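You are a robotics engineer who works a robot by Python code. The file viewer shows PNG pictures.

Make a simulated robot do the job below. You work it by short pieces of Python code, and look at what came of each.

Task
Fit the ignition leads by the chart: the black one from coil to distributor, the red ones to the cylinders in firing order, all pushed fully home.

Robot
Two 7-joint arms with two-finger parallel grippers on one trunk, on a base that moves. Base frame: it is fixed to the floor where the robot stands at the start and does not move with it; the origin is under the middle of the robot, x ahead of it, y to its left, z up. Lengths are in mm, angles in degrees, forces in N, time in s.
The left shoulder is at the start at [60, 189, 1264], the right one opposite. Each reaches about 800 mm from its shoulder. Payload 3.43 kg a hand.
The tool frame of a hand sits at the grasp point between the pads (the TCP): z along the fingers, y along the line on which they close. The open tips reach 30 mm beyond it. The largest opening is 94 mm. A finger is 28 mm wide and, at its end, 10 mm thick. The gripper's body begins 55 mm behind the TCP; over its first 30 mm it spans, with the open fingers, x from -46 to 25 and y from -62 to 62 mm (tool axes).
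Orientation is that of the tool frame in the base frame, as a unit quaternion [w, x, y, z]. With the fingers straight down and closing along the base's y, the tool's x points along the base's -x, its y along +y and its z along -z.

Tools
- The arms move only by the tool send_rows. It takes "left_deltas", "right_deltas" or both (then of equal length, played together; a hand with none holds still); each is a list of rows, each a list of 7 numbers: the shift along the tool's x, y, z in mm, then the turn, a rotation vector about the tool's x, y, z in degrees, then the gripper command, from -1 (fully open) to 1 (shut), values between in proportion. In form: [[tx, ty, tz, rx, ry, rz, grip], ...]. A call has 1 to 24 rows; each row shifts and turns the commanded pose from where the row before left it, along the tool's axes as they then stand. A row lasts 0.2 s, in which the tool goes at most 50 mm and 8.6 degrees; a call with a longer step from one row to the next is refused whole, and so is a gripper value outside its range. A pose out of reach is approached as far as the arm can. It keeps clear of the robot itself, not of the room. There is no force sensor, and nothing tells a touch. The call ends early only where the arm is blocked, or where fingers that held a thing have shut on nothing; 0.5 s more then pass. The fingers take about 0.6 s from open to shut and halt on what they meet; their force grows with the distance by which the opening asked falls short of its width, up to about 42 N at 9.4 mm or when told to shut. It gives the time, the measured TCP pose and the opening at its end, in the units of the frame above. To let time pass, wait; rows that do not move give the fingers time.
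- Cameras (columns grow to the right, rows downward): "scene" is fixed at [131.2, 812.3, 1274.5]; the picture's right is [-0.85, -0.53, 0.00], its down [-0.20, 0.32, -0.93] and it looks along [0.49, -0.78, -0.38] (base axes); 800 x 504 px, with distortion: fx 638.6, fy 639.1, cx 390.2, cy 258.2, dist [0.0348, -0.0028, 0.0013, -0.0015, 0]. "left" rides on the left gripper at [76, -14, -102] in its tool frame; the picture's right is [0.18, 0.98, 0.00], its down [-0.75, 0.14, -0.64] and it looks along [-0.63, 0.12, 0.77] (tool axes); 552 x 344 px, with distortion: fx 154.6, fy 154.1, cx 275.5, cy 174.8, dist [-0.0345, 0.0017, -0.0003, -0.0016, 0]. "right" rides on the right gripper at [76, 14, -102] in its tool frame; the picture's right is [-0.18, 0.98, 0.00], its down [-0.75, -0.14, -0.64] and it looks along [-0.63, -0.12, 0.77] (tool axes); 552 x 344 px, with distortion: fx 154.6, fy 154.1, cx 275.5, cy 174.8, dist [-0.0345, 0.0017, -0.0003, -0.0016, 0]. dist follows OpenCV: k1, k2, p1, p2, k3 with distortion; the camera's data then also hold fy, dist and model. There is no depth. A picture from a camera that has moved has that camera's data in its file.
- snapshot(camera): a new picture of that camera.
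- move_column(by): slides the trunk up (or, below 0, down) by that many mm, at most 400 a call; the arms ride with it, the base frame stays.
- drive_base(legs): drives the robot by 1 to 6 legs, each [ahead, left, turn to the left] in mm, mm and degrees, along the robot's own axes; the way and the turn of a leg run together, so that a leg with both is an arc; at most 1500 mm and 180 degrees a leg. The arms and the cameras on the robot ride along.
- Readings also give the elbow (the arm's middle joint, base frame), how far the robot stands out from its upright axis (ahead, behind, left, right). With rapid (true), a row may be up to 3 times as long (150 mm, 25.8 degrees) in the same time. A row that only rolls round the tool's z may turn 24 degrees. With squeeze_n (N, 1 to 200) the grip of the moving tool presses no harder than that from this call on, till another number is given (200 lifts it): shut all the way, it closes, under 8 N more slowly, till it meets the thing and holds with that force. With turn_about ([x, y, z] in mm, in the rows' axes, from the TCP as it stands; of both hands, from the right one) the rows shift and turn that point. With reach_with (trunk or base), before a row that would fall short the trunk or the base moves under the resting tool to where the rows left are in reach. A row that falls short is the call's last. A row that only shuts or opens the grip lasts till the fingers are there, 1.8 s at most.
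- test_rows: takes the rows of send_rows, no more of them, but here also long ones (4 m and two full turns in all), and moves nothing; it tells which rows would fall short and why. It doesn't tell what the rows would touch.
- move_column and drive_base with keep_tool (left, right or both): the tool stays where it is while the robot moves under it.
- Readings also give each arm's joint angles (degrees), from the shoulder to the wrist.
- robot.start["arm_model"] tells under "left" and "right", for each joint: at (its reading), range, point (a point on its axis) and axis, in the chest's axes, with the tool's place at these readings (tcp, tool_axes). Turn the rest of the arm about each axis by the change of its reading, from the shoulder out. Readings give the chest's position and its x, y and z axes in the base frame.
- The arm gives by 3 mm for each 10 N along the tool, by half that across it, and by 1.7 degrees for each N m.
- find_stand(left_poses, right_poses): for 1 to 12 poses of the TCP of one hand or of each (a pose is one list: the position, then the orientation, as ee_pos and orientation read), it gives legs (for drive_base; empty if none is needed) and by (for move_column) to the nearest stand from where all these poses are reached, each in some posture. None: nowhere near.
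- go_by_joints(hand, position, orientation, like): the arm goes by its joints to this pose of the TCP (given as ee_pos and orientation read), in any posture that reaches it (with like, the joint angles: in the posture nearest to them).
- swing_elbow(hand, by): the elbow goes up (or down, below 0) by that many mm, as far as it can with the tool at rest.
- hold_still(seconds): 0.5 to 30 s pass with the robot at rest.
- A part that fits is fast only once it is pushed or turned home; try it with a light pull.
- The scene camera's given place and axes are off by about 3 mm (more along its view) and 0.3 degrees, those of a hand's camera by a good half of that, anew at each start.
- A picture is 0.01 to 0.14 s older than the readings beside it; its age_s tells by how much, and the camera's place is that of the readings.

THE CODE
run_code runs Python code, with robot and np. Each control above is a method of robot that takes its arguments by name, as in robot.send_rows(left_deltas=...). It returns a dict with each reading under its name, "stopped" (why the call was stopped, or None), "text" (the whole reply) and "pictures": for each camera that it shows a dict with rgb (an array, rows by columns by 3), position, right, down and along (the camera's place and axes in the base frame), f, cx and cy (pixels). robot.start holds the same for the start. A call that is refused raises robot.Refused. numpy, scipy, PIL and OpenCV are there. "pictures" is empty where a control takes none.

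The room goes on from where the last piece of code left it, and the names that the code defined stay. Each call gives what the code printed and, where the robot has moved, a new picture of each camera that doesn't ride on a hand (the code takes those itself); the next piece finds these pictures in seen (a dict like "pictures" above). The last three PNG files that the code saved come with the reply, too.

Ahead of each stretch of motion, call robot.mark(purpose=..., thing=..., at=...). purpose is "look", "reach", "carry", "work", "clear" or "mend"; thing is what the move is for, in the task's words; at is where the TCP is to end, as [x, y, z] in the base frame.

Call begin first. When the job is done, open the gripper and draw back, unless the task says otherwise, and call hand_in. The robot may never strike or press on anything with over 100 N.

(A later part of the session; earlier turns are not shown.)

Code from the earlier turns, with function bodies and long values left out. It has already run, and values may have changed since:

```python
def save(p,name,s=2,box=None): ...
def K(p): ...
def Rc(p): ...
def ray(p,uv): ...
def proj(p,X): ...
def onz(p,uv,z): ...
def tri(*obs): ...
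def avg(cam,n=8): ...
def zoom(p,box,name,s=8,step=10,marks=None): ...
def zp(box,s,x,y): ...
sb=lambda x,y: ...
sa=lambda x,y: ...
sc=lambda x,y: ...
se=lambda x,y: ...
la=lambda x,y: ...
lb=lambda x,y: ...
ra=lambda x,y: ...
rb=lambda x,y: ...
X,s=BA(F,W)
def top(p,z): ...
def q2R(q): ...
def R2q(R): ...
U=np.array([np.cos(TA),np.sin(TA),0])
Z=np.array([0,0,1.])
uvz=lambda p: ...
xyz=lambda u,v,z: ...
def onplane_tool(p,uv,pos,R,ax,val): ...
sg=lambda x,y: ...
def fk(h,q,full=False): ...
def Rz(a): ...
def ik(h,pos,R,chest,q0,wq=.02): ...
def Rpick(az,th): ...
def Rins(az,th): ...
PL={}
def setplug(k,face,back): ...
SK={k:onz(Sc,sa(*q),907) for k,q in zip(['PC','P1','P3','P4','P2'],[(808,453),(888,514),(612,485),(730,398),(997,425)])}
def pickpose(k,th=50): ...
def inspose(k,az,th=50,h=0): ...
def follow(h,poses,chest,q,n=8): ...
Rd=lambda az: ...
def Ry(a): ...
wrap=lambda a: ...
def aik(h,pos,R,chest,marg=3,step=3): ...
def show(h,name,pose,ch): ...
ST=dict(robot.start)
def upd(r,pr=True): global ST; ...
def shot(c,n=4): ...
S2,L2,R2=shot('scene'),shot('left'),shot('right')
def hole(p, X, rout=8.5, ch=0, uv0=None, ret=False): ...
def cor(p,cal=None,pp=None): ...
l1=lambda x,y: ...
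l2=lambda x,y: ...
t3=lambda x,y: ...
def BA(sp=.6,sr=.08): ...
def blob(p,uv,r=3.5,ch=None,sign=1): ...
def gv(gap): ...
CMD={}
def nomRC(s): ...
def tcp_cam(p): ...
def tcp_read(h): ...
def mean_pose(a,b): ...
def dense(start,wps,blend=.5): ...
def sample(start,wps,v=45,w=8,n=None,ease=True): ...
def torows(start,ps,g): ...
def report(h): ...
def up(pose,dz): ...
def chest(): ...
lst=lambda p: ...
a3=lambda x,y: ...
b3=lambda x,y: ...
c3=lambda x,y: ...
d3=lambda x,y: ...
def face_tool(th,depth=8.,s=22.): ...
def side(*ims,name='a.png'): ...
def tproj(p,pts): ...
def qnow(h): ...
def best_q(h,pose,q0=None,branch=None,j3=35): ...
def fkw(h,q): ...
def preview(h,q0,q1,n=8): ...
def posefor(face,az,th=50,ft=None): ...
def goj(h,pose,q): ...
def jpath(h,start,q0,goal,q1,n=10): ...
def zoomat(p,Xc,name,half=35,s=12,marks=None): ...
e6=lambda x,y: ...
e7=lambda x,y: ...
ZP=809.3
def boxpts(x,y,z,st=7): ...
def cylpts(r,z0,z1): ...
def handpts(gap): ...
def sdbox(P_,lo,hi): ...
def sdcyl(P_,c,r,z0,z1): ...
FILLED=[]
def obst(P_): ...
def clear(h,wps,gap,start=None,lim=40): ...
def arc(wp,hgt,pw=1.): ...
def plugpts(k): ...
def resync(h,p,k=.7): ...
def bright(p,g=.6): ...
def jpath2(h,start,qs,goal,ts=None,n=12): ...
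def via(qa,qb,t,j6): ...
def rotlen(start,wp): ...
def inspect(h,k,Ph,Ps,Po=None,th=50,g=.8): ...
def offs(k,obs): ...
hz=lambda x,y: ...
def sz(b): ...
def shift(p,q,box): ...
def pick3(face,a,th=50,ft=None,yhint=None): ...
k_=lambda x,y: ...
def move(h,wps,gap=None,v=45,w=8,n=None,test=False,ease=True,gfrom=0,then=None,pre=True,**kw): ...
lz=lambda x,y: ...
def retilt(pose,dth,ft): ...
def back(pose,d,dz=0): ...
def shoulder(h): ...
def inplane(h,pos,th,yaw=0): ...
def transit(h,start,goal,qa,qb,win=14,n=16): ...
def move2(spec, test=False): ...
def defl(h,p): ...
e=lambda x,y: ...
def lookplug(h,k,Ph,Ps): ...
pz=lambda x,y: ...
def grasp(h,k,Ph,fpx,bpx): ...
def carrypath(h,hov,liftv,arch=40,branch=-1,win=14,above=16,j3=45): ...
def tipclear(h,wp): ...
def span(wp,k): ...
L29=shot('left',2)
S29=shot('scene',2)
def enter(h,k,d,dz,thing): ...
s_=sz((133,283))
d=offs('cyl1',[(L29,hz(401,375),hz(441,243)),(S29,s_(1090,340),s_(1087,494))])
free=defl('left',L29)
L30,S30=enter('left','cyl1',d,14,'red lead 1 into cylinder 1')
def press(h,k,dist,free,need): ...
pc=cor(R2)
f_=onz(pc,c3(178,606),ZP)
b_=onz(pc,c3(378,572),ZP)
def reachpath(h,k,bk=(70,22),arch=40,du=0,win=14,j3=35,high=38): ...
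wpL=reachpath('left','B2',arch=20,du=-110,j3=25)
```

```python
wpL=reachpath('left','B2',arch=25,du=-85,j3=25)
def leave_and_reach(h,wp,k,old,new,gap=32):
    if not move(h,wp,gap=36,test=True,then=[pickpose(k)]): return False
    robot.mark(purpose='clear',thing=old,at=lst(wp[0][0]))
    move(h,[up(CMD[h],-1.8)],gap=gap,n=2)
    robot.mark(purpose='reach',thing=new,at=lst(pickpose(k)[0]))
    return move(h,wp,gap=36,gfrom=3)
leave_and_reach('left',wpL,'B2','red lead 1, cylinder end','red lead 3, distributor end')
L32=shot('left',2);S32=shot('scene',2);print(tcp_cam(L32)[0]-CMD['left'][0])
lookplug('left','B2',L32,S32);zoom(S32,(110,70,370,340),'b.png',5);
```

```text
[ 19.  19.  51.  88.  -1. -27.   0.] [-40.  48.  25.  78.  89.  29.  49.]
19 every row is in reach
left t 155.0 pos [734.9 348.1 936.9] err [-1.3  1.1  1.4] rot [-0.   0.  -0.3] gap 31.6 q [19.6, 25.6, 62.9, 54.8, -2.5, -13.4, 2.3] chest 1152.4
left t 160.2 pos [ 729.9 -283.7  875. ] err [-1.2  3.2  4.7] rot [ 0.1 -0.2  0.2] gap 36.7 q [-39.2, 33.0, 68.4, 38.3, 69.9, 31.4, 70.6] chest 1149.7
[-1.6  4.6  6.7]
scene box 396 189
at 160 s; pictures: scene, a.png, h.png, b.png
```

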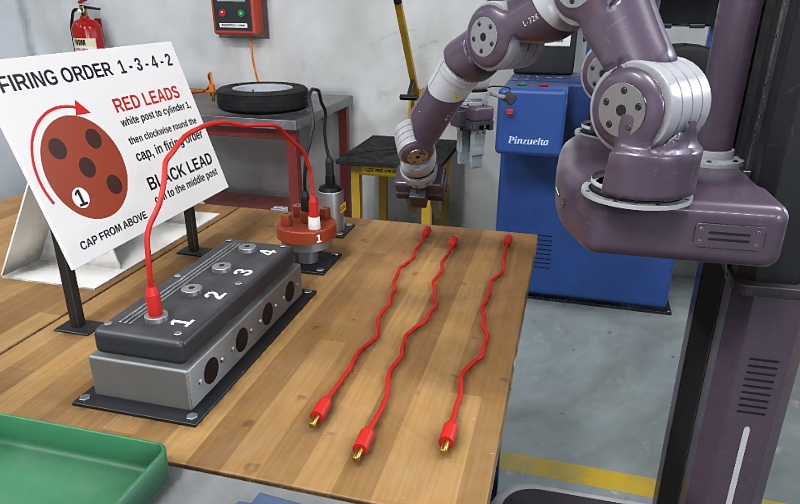

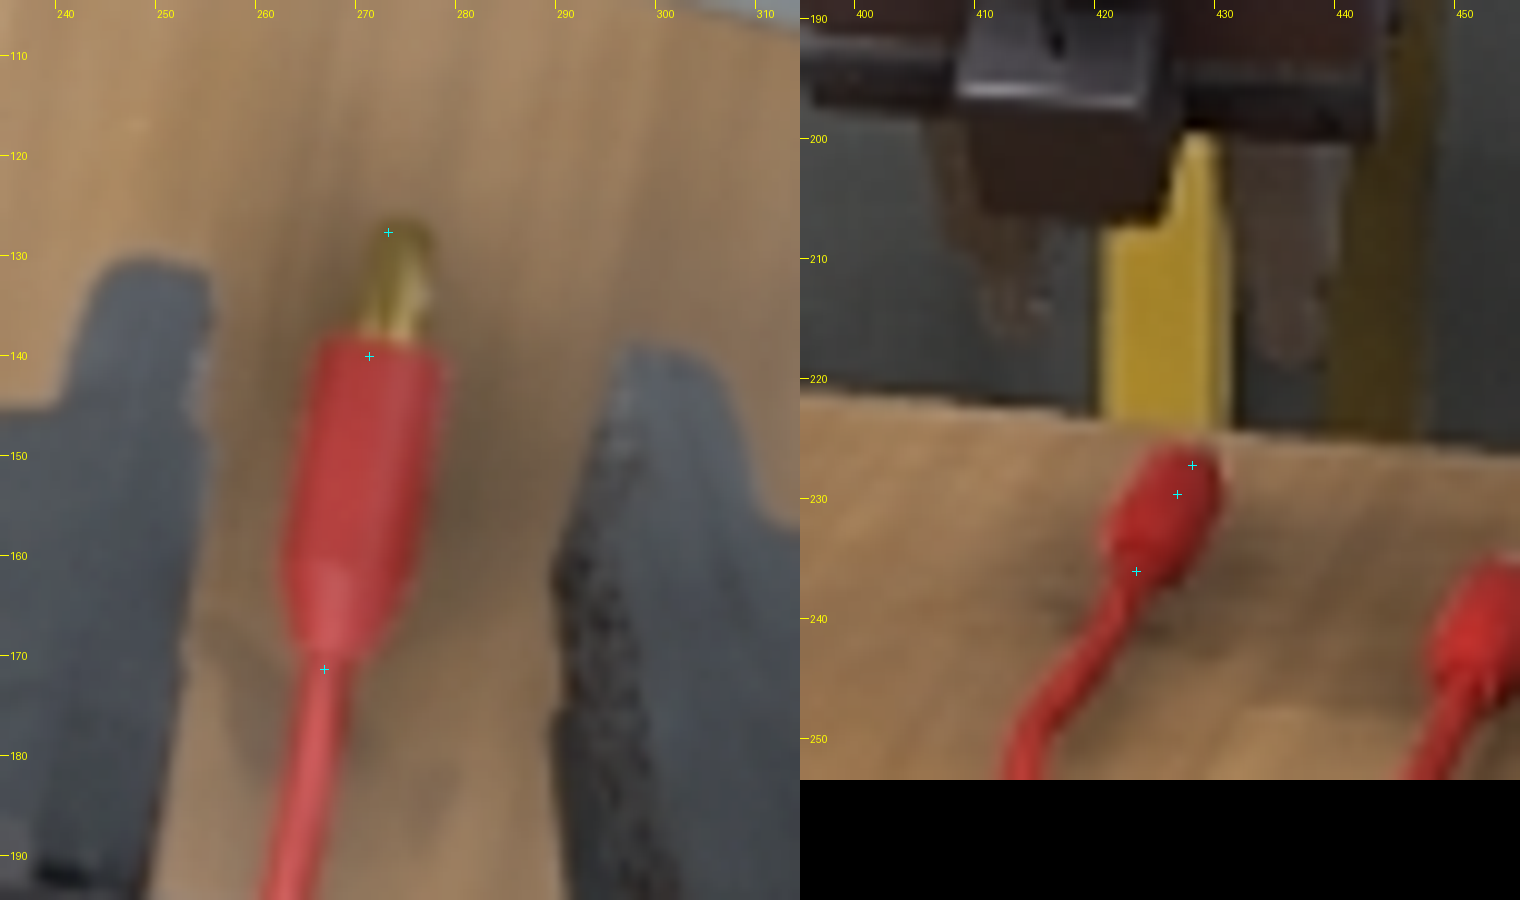

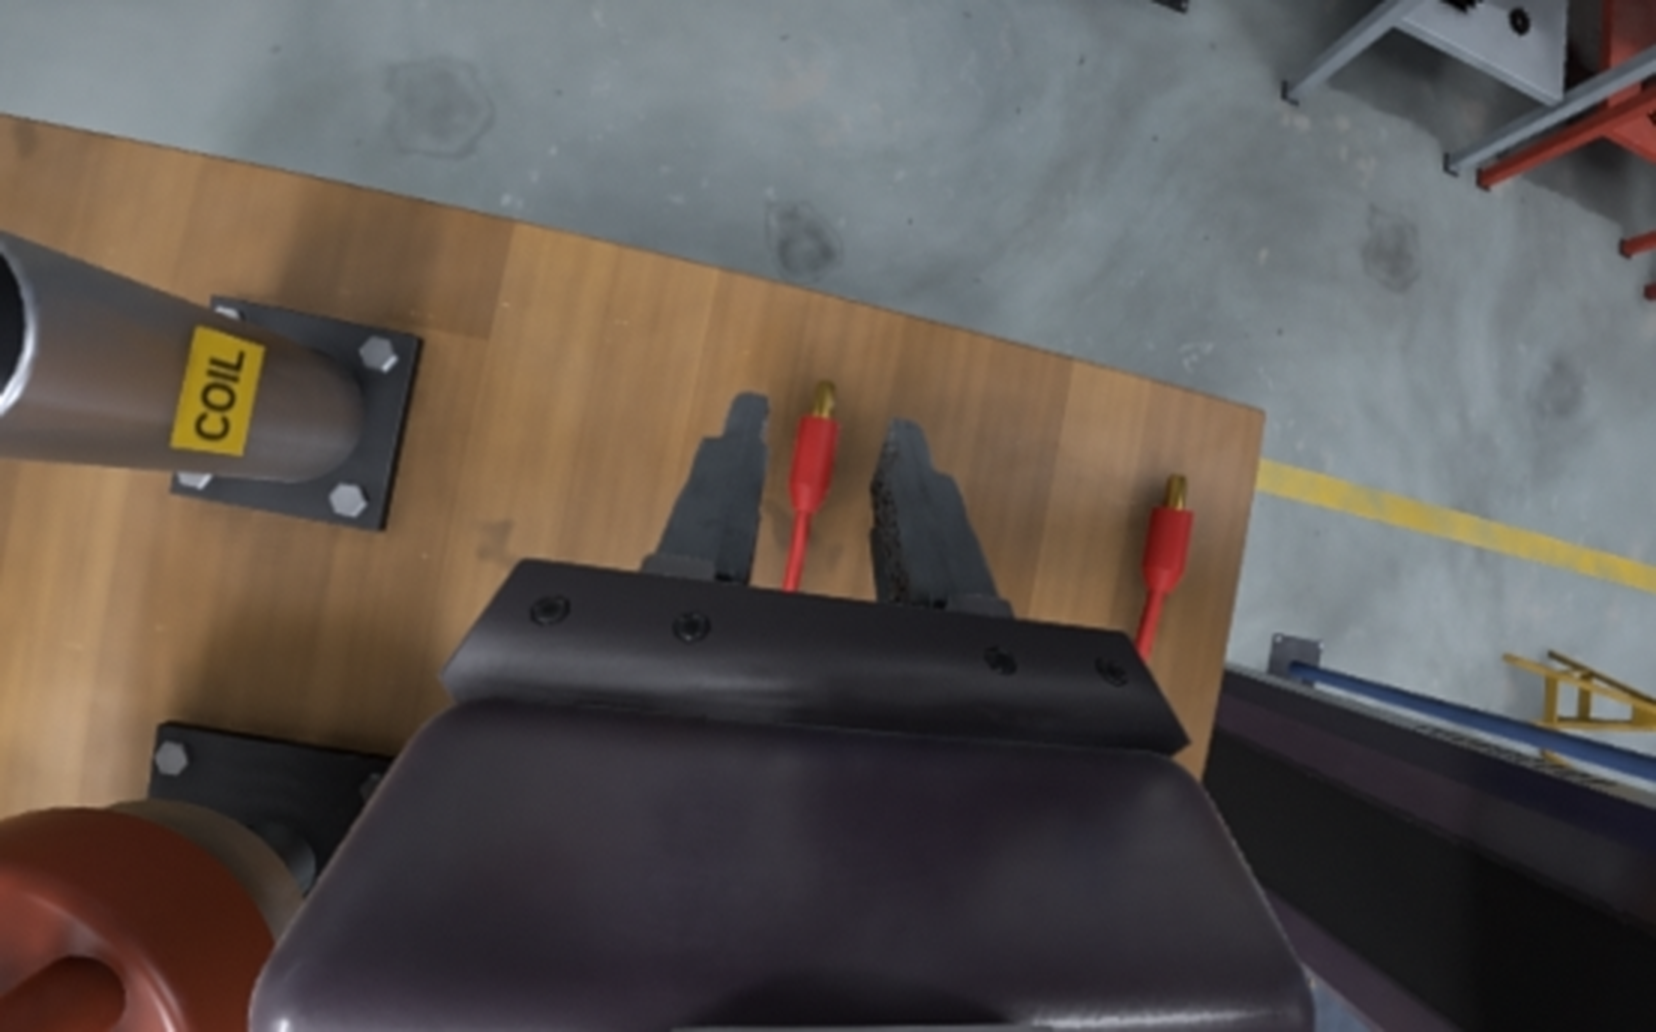

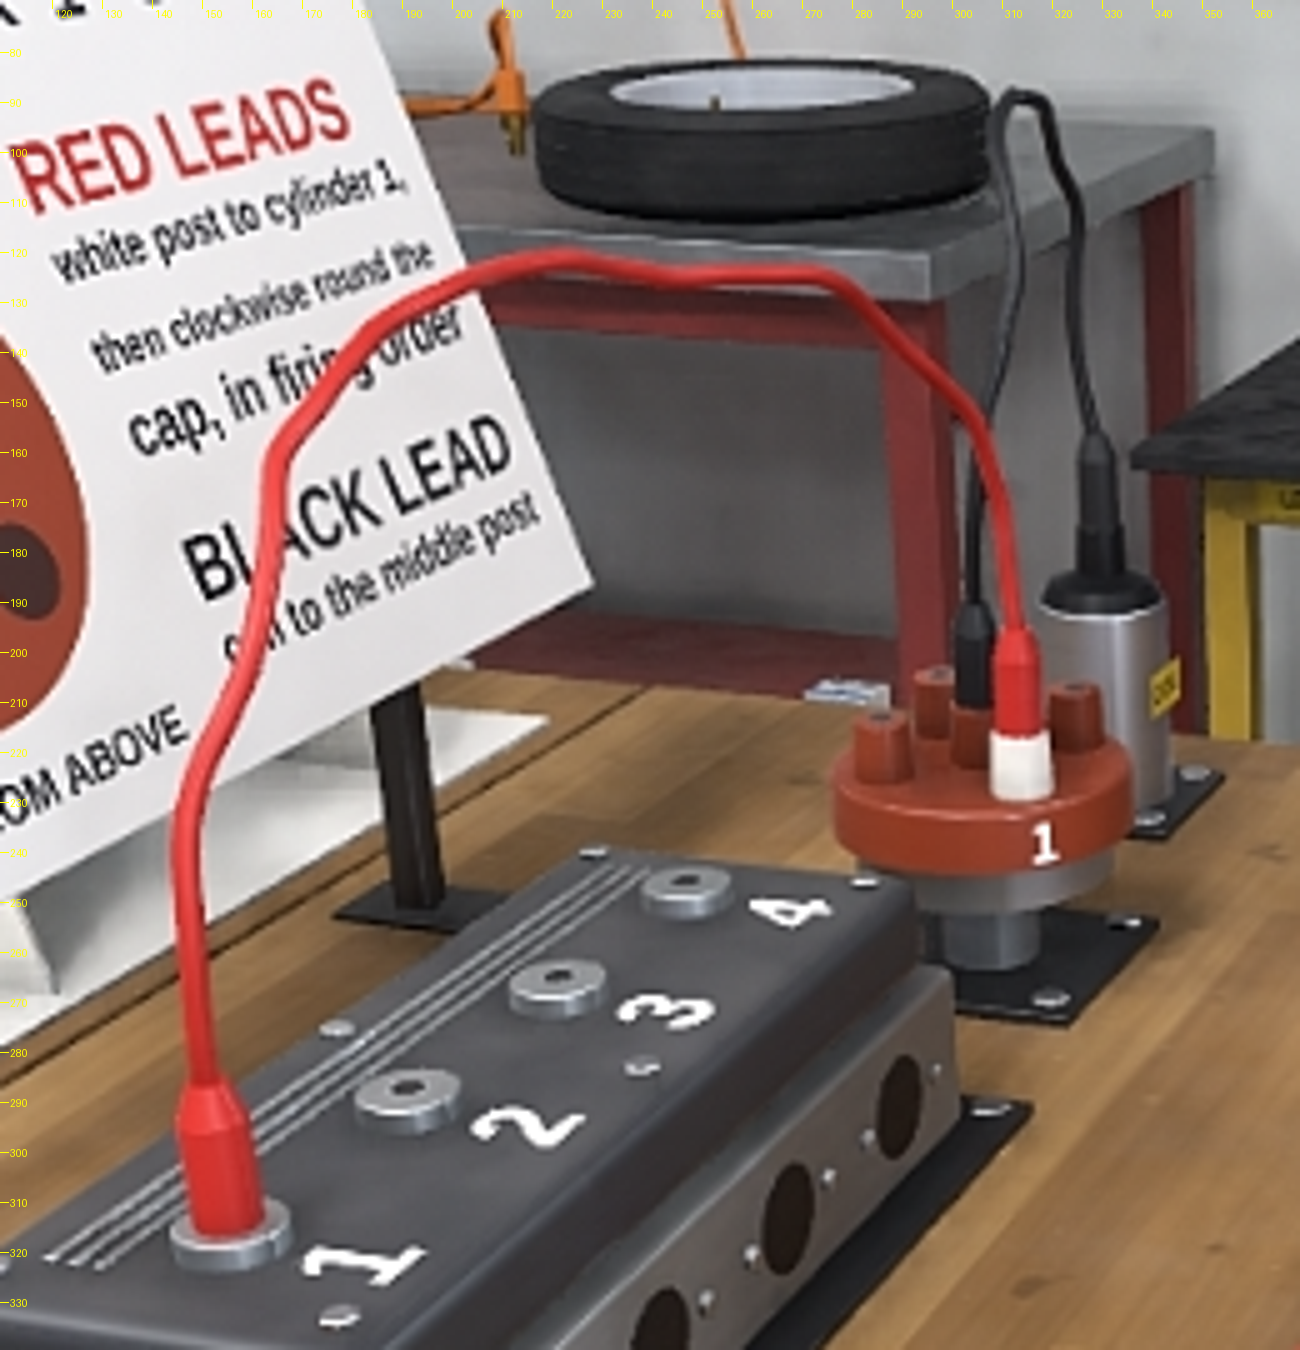

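```python
print(ST['text'])
pc=cor(L32);setplug('B2',onz(pc,pz(385,342),ZP),onz(pc,pz(331,656),ZP));print(PL['B2'])
resync('left',L32,.9)
move('left',[up(pickpose('B2'),5)],v=18)
L33=shot('left',1);print(tcp_cam(L33)[0]-CMD['left'][0])
f,a=face_tool(50);zoom(bright(L33,.8),(235,105,315,195),'a.png',10,marks=tproj(L33,[f,f+16*a,f-40*a]));
```

```text
time_s: 160.2
left_ee_pos: [729.9, -283.7, 875.0]
left_orientation: [0.197, 0.764, -0.548, 0.278]
left_finger_gap: 36.7
left_joint angles: [-39.2, 33.0, 68.4, 38.3, 69.9, 31.4, 70.6]
left_elbow: [499.8, -89.3, 1216.4]
right_ee_pos: [719.6, -467.0, 949.3]
right_orientation: [0.002, -0.497, 0.868, -0.001]
right_finger_gap: 35.8
right_joint angles: [36.3, 0.2, 59.7, 85.4, 0.2, 34.4, -77.9]
right_elbow: [544.8, -409.2, 1357.0]
left joints allow a turn about the tool's z of: [260.0, -130.0]
trunk travel left (down, up): [-725.0, 265.0]
robot x, y, heading: [278.2, -205.2, 18.1]
stands out: [451.0, 240.0, 280.0, 452.0]
chest position: [281.4, -199.6, 1149.7]
chest axes: [[0.9501, 0.3119, -0.0012], [-0.3119, 0.9501, 0.0014], [0.0016, -0.0009, 1.0]]
(array([ 740.3, -318.9,  809.3]), np.float64(-72.64052658217095))
left t 161.4 pos [ 731.2 -290.9  834.7] err [ 0.2 -1.6 -2.6] rot [-0.   0.1  0. ] gap 36.7 q [-39.6, 43.0, 66.0, 32.2, 72.0, 31.8, 67.5] chest 1149.7
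[-0.5 -2.1 -2.5]
at 161 s; pictures: scene, a.png
```

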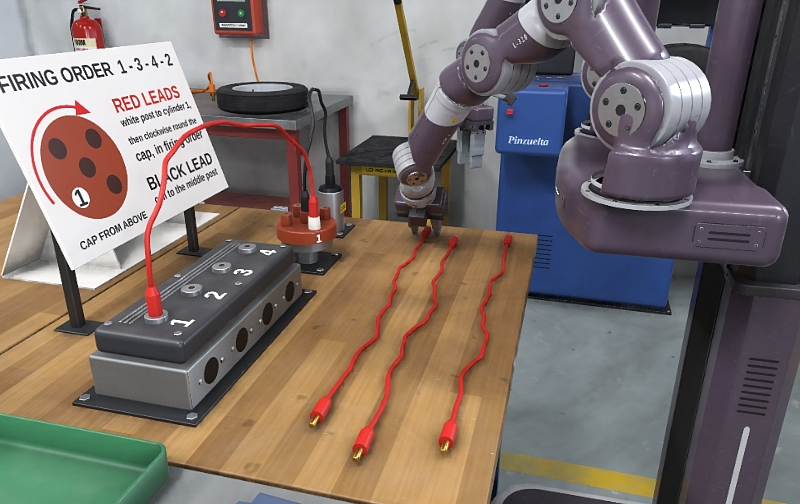

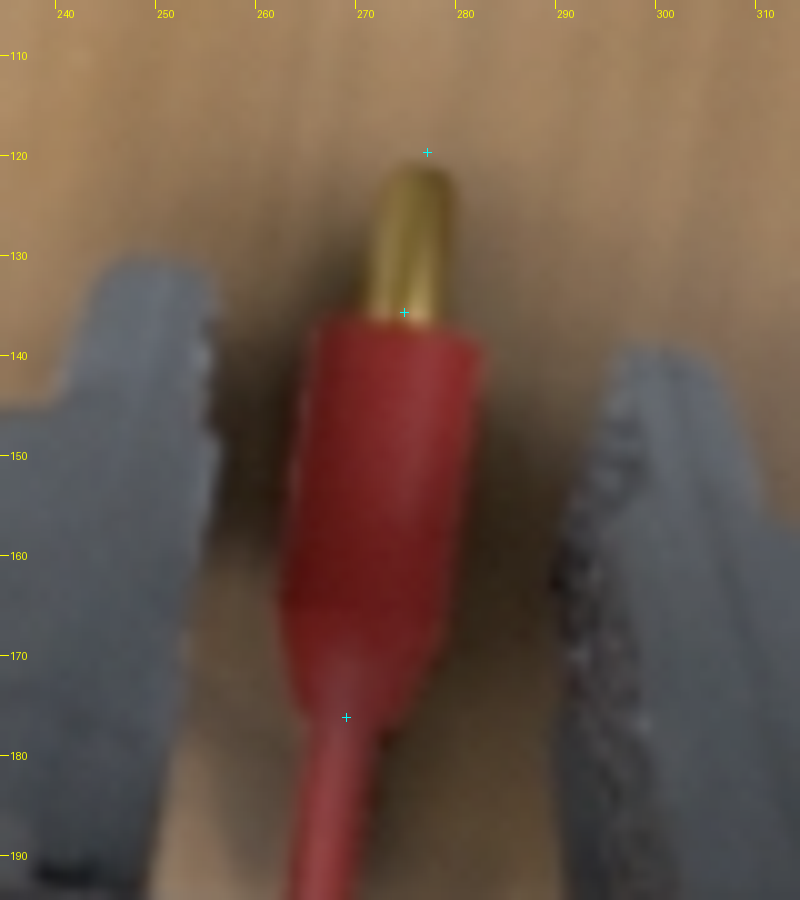

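```python
resync('left',L33,1.)
move('left',[back(CMD['left'],1.,832.1-CMD['left'][0][2])],n=1) and move('left',[CMD['left']],gap=0,n=1)
L34=shot('left',1);print(tcp_cam(L34)[0]-CMD['left'][0])
zoom(bright(L34,.8),(235,105,315,195),'a.png',8,marks=tproj(L34,[f,f+16*a,f-40*a]))
```

```text
left t 162.0 pos [ 732.2 -288.9  831.1] err [ 1.6  1.3 -1. ] rot [ 0.   0.  -0.1] gap 36.3 q [-39.4, 43.4, 66.1, 31.9, 72.2, 31.8, 67.1] chest 1149.8
left t 162.6 pos [ 732.2 -288.8  831.1] err [ 1.6  1.4 -1. ] rot [ 0.   0.  -0.1] gap 14.9 q [-39.4, 43.4, 66.1, 31.9, 72.2, 31.8, 67.1] chest 1149.7
[2.5 1.9 0.3]
at 163 s; pictures: scene, a.png
```

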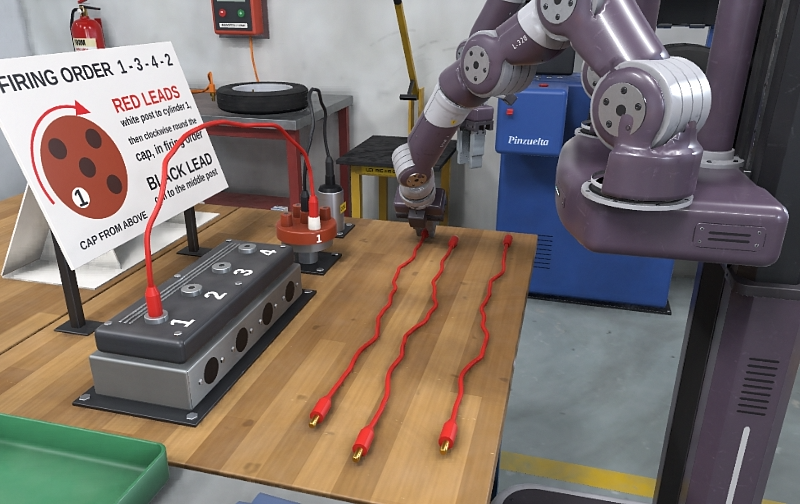

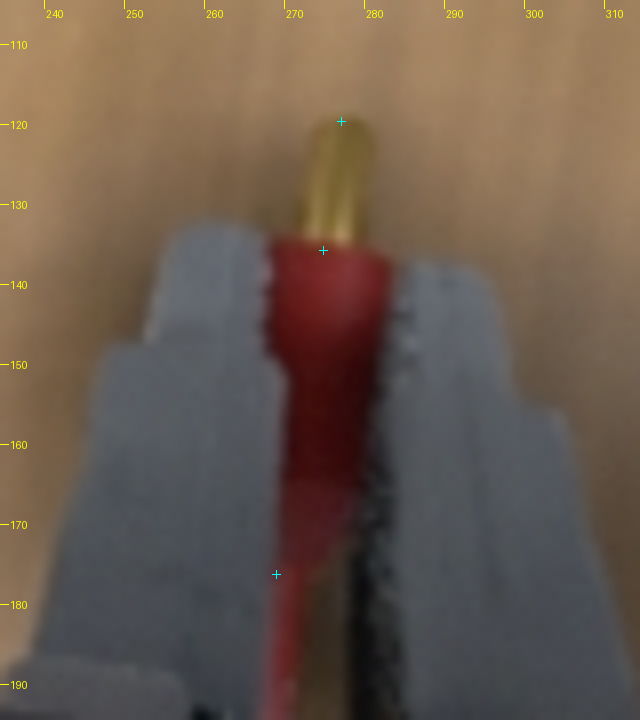

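```python
def onplane(p,uv,A,B):
    o,d=ray(cor(p),uv);n=np.cross(B-A,Z);return o+d*((A-o)@n)/(d@n)
for q in[(1015,600),(990,460),(965,395),(880,320),(820,277),(690,277),(560,260),(450,285),(365,335),(280,455),(240,680)]: print(uvz(onplane(S32,zp((110,70),5,*q),SK['P1'],SK['cyl1'])))
stage=posefor(xyz(705,-205,935),16.1-38);hov=inspose('P3',16.1-55,h=23)
T,R=CMD['left'];lift=(T+xyz(0,18,55),R)
qa=best_q('left',lift,None,1,j3=60);qb=best_q('left',stage,qa,1,j3=55);preview('left',qa,qb)
wp=[lift]+arc(transit('left',lift,stage,qa,qb),25,.8);span([CMD['left']]+wp,'P1')
wp2=[back(hov,55,5),hov]
clear('left',wp+wp2+[up(hov,-25)],17);tipclear('left',wp+wp2);move('left',wp,v=48,w=8.5,test=True,then=[hov])
```

```text
[ 779.7 -267.3  953.7]
[ 781.1 -254.8 1006.8]
[ 782.8 -240.4 1032.3]
[ 788.5 -190.  1066.9]
[ 792.2 -157.2 1086.2]
[ 799.9  -89.6 1098. ]
[ 806.6  -31.  1112.8]
[ 811.8   15.  1114.2]
[ 815.7   49.  1107.9]
[ 819.7   84.2 1085.6]
[ 822.4  108.  1035.9]
[-38.  32.  62.  47.  72.  33.  65.] -> [  -5.   -3.   73.   85.  125.   32. -154.]
 tip [ 623.1 -510.5  864.8] pin dir [0.02, -1.0, 0.0] cam [ 621.7 -460.3 1039.1] wrist [ 618.8 -331.7 1044.6]
 tip [ 637.  -482.7  879.3] pin dir [-0.18, -0.98, 0.0] cam [ 602.9 -425.6 1048.2] wrist [ 624.1 -298.7 1053.5]
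 tip [ 650.1 -451.6  890.9] pin dir [-0.34, -0.94, -0.08] cam [ 584.1 -386.8 1047. ] wrist [ 625.6 -265.8 1061.8]
 tip [ 662.6 -417.3  899.3] pin dir [-0.46, -0.86, -0.23] cam [ 568.3 -344.9 1036.4] wrist [ 623.5 -233.4 1069.6]
 tip [ 674.5 -380.1  905.2] pin dir [-0.5, -0.76, -0.42] cam [ 557.9 -300.6 1019.3] wrist [ 617.7 -202.  1076.7]
 tip [ 685.6 -340.   909.3] pin dir [-0.46, -0.62, -0.63] cam [ 554.  -253.6  999.7] wrist [ 608.6 -172.  1083.1]
 tip [ 695.1 -297.1  912.5] pin dir [-0.35, -0.45, -0.82] cam [ 556.  -203.6  982.1] wrist [ 596.3 -143.8 1088.9]
 tip [ 702.1 -251.9  915.7] pin dir [-0.19, -0.24, -0.95] cam [ 561.6 -151.1  970.9] wrist [ 581.1 -117.8 1093.9]
 tip [ 705.4 -205.1  919.6] pin dir [0.0, -0.0, -1.0] cam [567.9 -97.7 969.3] wrist [ 563.3  -94.2 1098.1]
span [293, 259, 237, 216, 195, 175, 156, 138, 121, 106, 92, 81, 74, 71, 73, 79, 88, 100]
{'table': (7.3, 'fing', '1/56'), 'engine': (15.8, 'cam', '56/56'), 'cap': (23.5, 'fing', '56/56'), 'posts': (1.2, 'fing', '56/56'), 'plugPC': (10.4, 'fing', '54/56'), 'plugP1': (12.0, 'fing', '56/56')}
tip {'table': 12.9, 'cap': 30.4, 'posts': 7.0, 'plugPC': 29.5}
20 every row is in reach
at 163 s; pictures: scene
```

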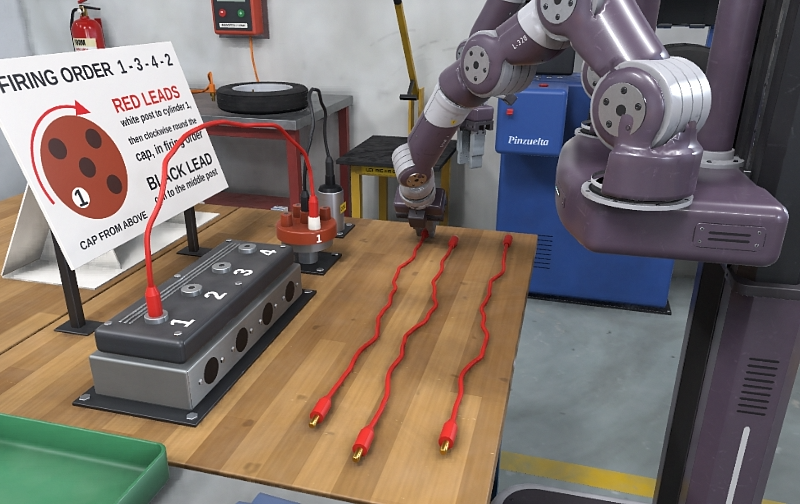

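```python
resync('left',L34,.6)
stage=posefor(xyz(728,-230,933),16.1-38)
T,R=CMD['left'];lift=(T+xyz(0,18,55),R)
qa=best_q('left',lift,None,1,j3=60);qb=best_q('left',stage,qa,1,j3=55)
wp=[lift]+arc(transit('left',lift,stage,qa,qb),25,.8)
wp2=[posefor(xyz(775,-212,933),16.1-51),back(hov,35,3),hov]
clear('left',wp+wp2,17);tipclear('left',wp+wp2)
if move('left',wp,v=48,w=8.5,test=True,then=[hov]):
    robot.mark(purpose='carry',thing='red lead 3, distributor end',at=lst(hov[0]))
    move('left',wp,v=48,w=8.5)
L35=shot('left',2);S35=shot('scene',3);print(tcp_cam(L35)[0]-CMD['left'][0])
f,a=face_tool(50);T,R=mean_pose(tcp_cam(L35),tcp_read('left'));save(L35,'l.png',3)
side(zoom(L35,(240,100,320,195),None,8,marks=tproj(L35,[f,f+16*a,f-40*a])),zoomat(S35,T+R@f,None,30,14,[T+R@x for x in[f,f+16*a,f-40*a]]))
```

```text
{'table': (7.1, 'fing', '1/52'), 'posts': (25.1, 'fing', '52/52'), 'plugPC': (10.6, 'fing', '52/52'), 'plugP1': (12.1, 'fing', '52/52')}
tip {'table': 12.8, 'cap': 30.4, 'posts': 7.0, 'plugPC': 29.5, 'plugP1': 35.1}
20 every row is in reach
left t 167.0 pos [743.  -12.  962.4] err [ 1.1 -1.5 -1.6] rot [ 0.2  0.1 -0. ] gap 15.0 q [-9.2, -10.5, 96.2, 57.4, 109.5, 24.9, -132.4] chest 1156.3
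[ 0.4 -1.  -1.8]
at 167 s; pictures: scene, l.png, a.png
```

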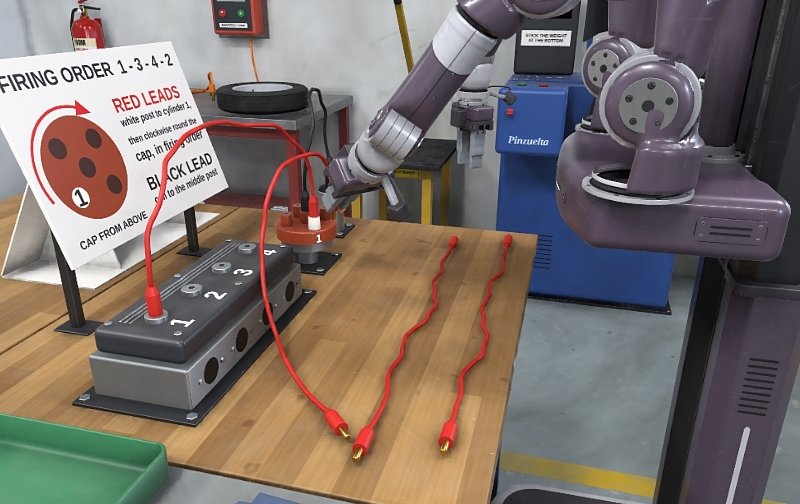

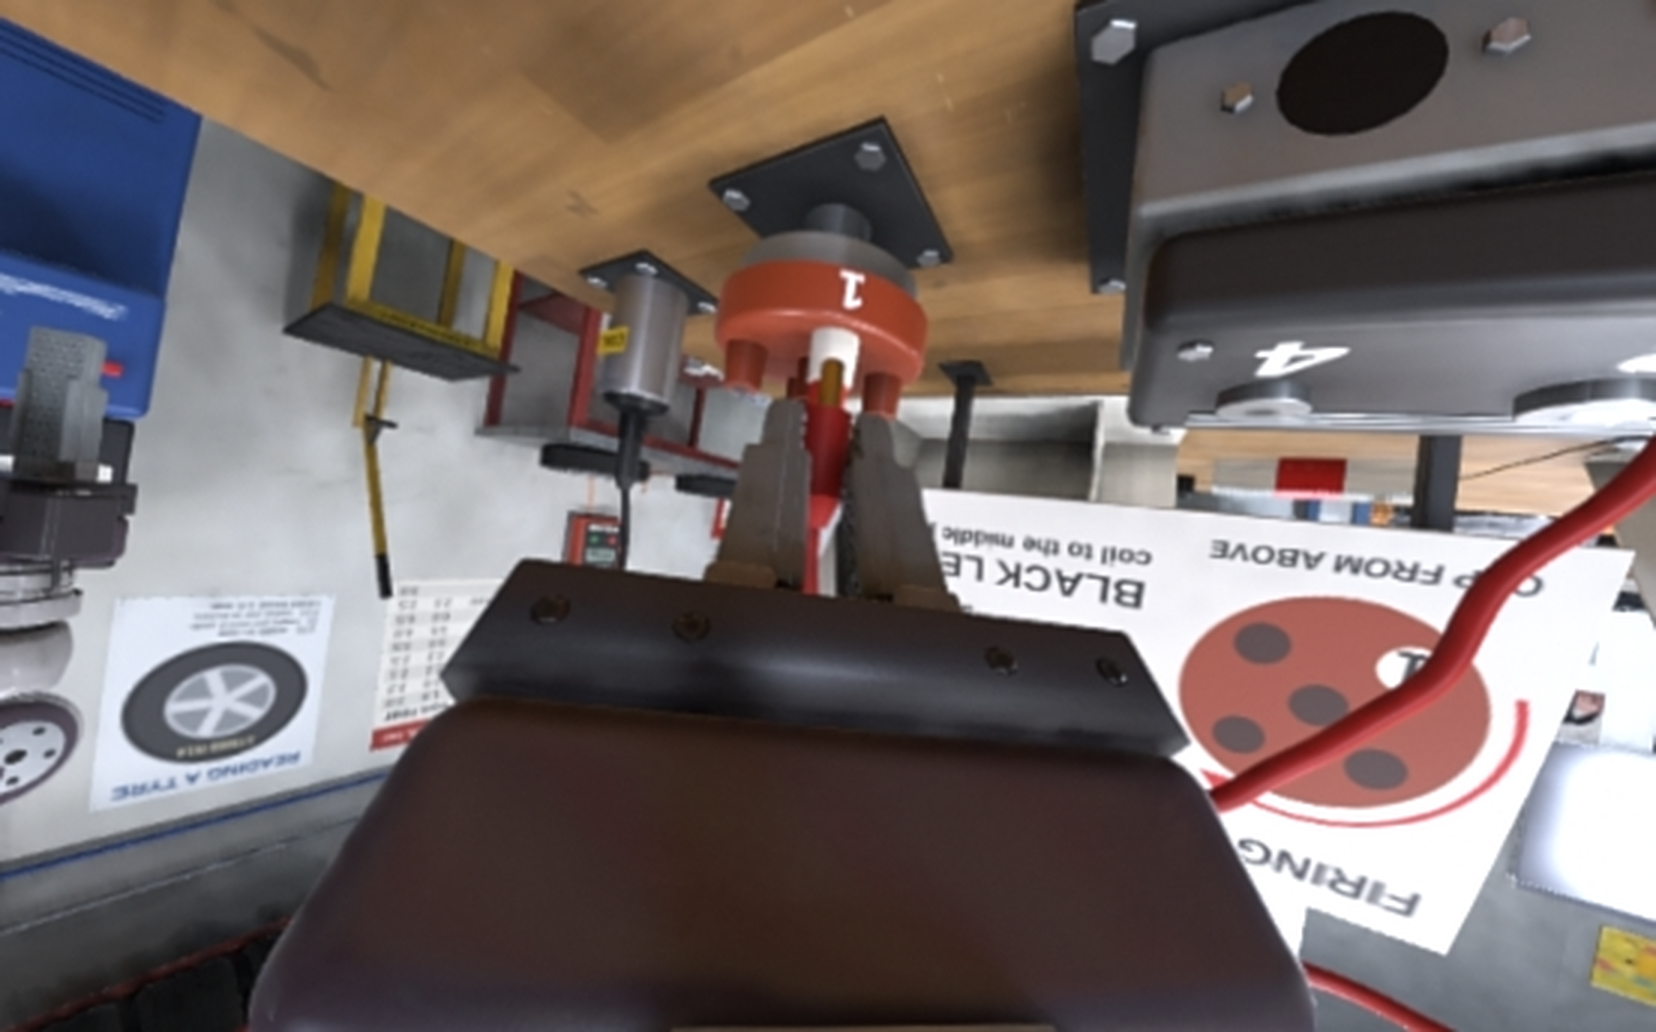

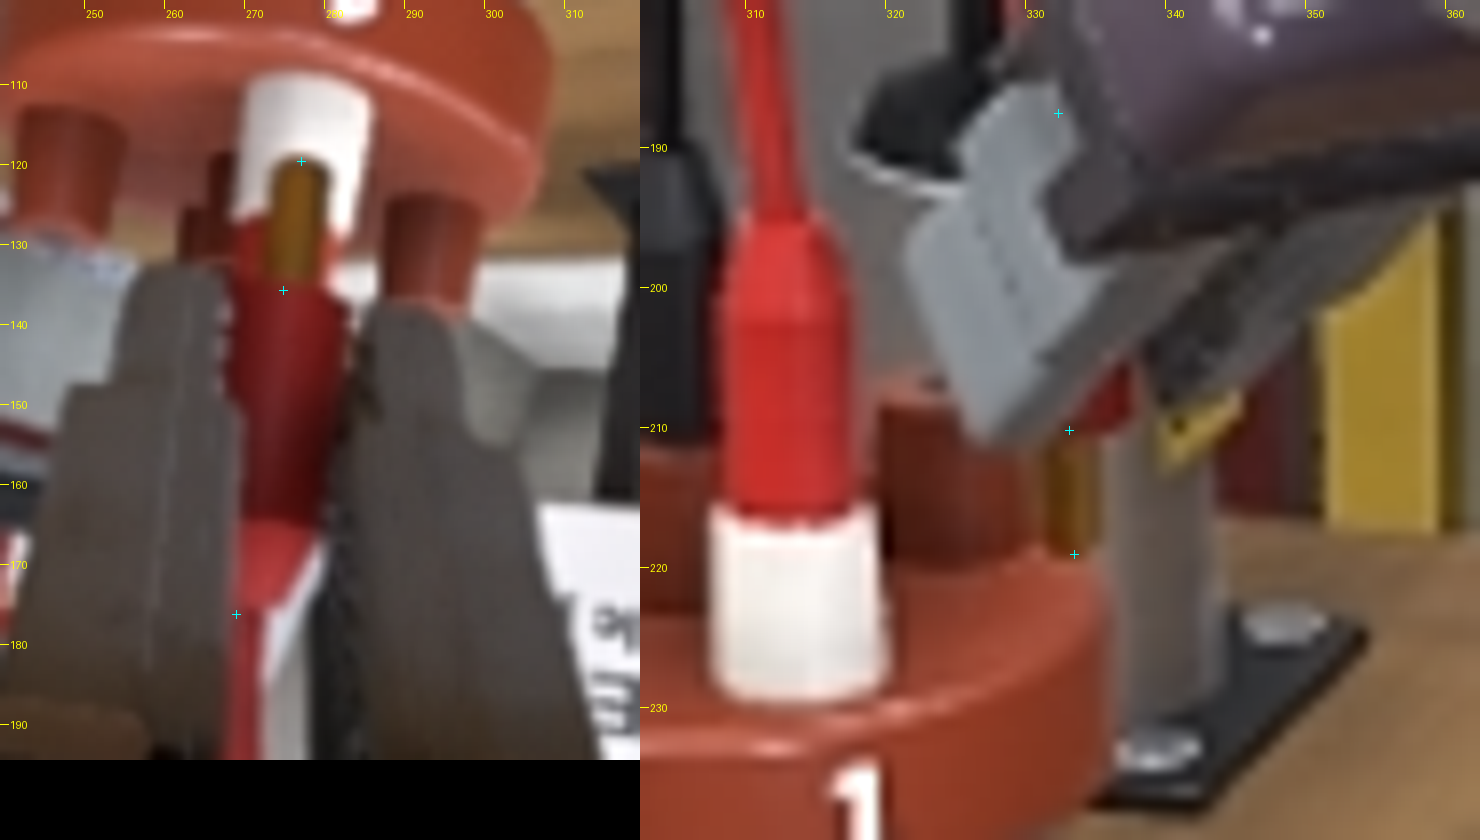

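```python
resync('left',L35,.7)
hov=inspose('P3',16.1-53,h=23);wp2=[posefor(xyz(775,-212,933),16.1-50),back(hov,35,3),hov]
clear('left',wp2+[up(hov,-25)],24)
if move('left',wp2,v=25,w=6,test=True,then=[up(hov,-38)]): move('left',wp2,v=25,w=6)
L36=shot('left',2);S36=shot('scene',3);print(tcp_cam(L36)[0]-CMD['left'][0])
save(L36,'l.png',3);inspect('left','P3',L36,S36)
```

```text
{'engine': (17.3, 'cam', '12/12'), 'cap': (23.5, 'fing', '12/12'), 'posts': (3.8, 'fing', '12/12'), 'plugPC': (7.1, 'fing', '12/12'), 'plugP1': (7.4, 'fing', '11/12')}
7 every row is in reach
left t 168.9 pos [855.7 -12.1 959.1] err [-0.5 -1.7 -0.3] rot [-0.  -0.2  0.1] gap 15.0 q [-7.5, 30.5, 61.0, 41.7, 78.9, 35.4, -111.5] chest 1152.0
[ 0.3 -1.3  0.6]
scene box 263 183
at 169 s; pictures: scene, l.png, a.png
```

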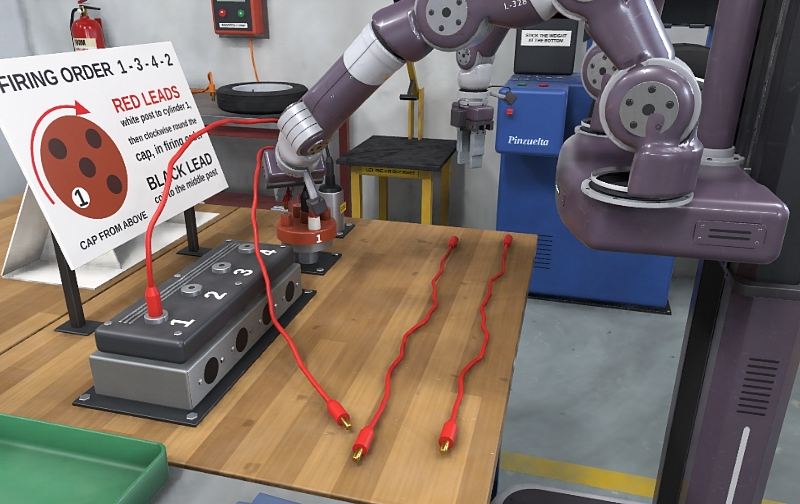

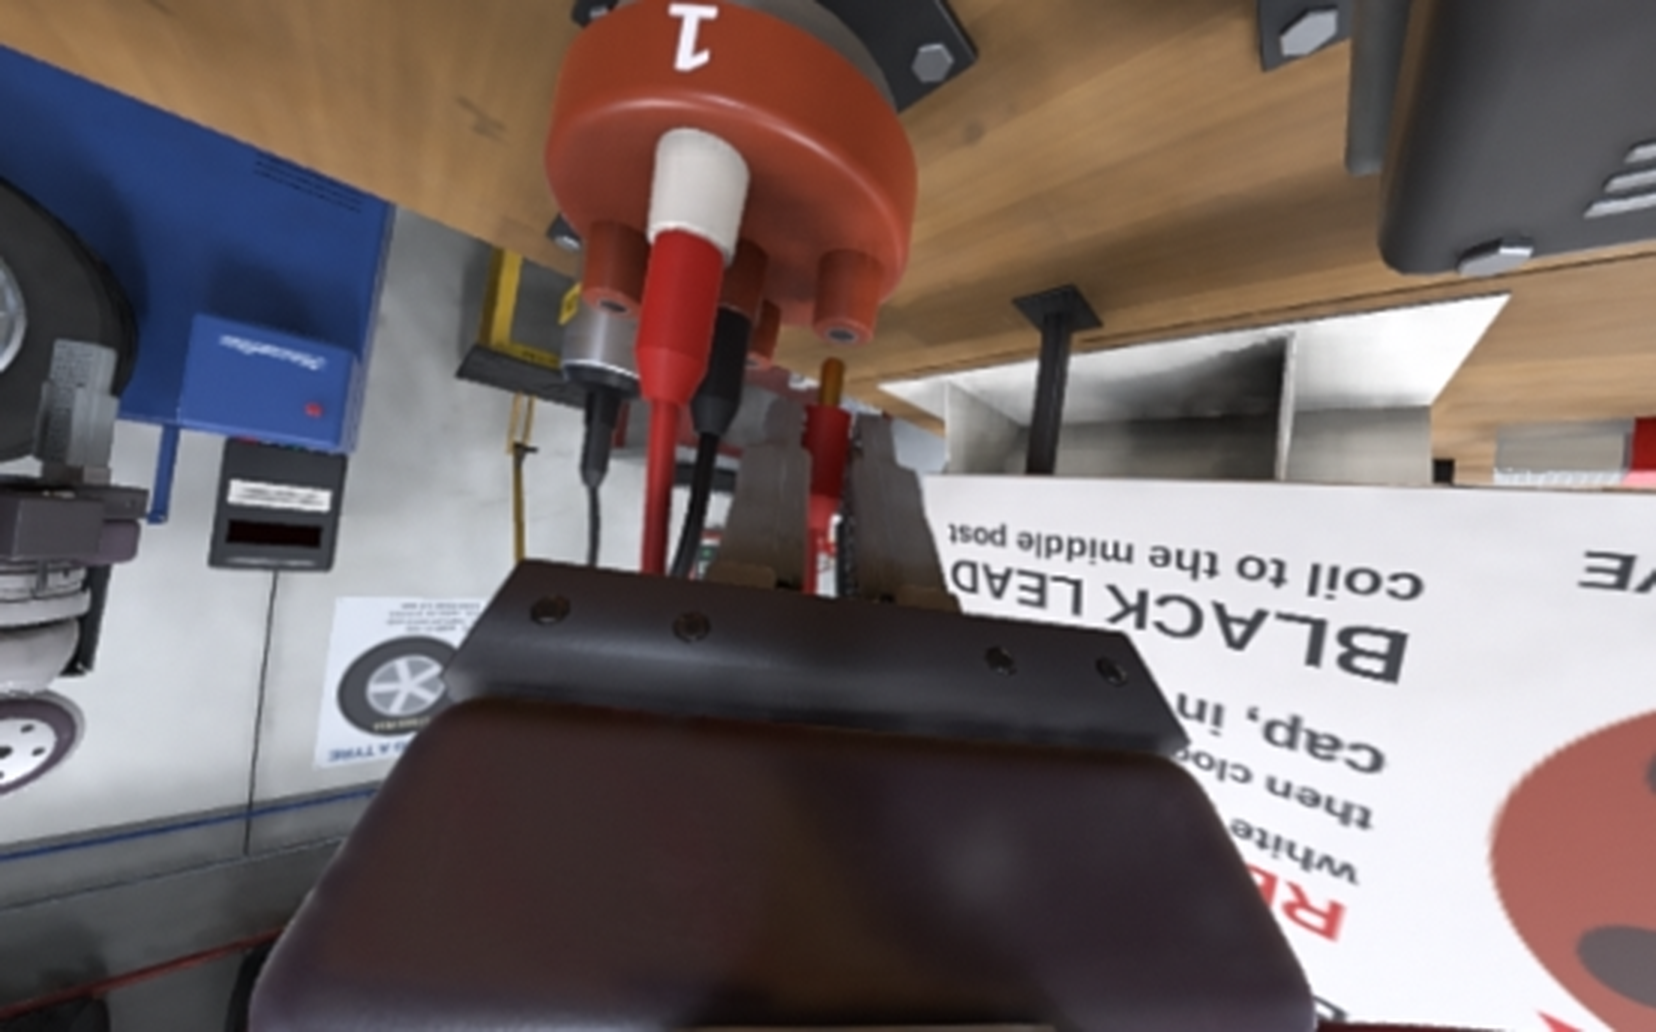

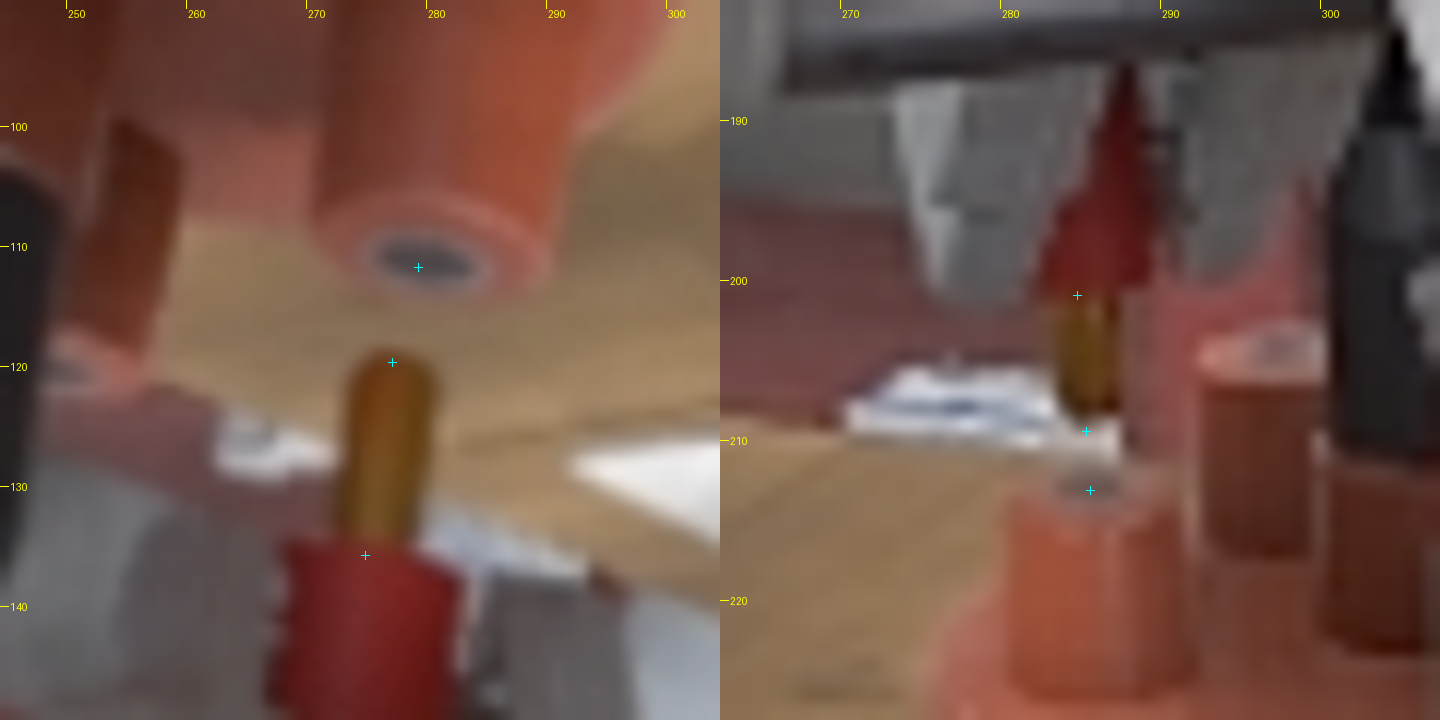

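```python
s_=sz((263,183))
d=offs('P3',[(L36,hz(392,395),hz(425,260)),(S36,s_(1087,375),s_(1089,487))])
F['P3'].append((L36,hz(425,260)));F['P2'].append((L36,hole(L36,SK['P2'])));F['db3'].append((L36,blob(L36,t3(932,63),8)))
F['P1'].append((L23,hz(420,263)));F['P2'].append((L23,hole(L23,SK['P2'])));F['db1'].append((L23,blob(L23,t3(923,22),7)));F['port4'].append((L23,t3(1438,141)));F['cb1'].append((L23,t3(440,76)));F['cb2'].append((L23,t3(317,70)))
F['eb3']=[(L23,t3(1046,284)),(L36,t3(1308,36)),(R8,t3(404,777)),(R18,t3(967,287)),(L35,t3(1110,286))]
F['tb3']=[(S0,se(1012,62)),(L36,t3(1495,261)),(L23,t3(1103,434))];W['tb3']=.6;W['eb3']=.6
F['db1'].append((L35,t3(870,157)));F['db2'].append((L35,t3(735,201)));F['db3'].append((L35,t3(929,258)));F['eb2'].append((L35,t3(1113,44)));F['cb1'].append((L35,t3(645,269)))
F['cyl1'].append((L29,hz(441,243)));F['cyl2'].append((L29,hole(L29,SK['cyl2'],10)));F['cyl3'].append((L29,hole(L29,SK['cyl3'],10,uv0=t3(113,78))));F['tbolt'].append((L29,t3(1025,294)))
for k,q in[('P1',(910,318)),('P2',(771,319)),('P3',(872,379)),('P4',(763,383))]:F[k].append((R18,hole(R18,SK[k],uv0=t3(*q))))
for k,q in[('db1',(912,78)),('cb1',(421,126)),('cb2',(250,126)),('eb2',(1134,66)),('port4',(1246,144)),('port3',(1367,161)),('port2',(1466,178))]:F[k].append((R18,t3(*q)))
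SKold=dict(SK);BA(1.,.1)
for k in('P3','P2','db3','eb3','tb3','cyl3'):print(k,X[k],[round(float(np.linalg.norm(proj(cor(p),X[k])[0]-uv)),1) for p,uv in F[k]])
def tcp_ba(p):
    q=cor(p,cal={c:np.zeros(6) for c in CAL});return tcp_cam(q)
f,a=face_tool(50)
for p,k in((L23,'P1'),(L29,'cyl1'),(L36,'P3')):
    T,R=tcp_ba(p);fw=R[:,2]*[1,1,0];fw/=np.linalg.norm(fw);e=SK[k]-(T+R@(f+16*a));print(k,e,'fwd',round(e@fw,2),'left',round(e@np.cross(Z,fw),2))
T,R=tcp_ba(L35);Xp=tri((cor(L35),zp((240,100),8,299,190)),(cor(S35),zp((303,180),14,1072-640,520))));e=R.T@(Xp[0]-T)-f;print(Xp[1],e@a,e@np.array([-a[2],0,a[0]]),e[1])
```

```text
Traceback (most recent call last):
  File "code69", line 19
    T,R=tcp_ba(L35);Xp=tri((cor(L35),zp((240,100),8,299,190)),(cor(S35),zp((303,180),14,1072-640,520))));e=R.T@(Xp[0]-T)-f;print(Xp[1],e@a,e@np.array([-a[2],0,a[0]]),e[1])
                                                                                                       ^
SyntaxError: unmatched ')'
at 169 s; pictures: none, as the robot has not moved
```

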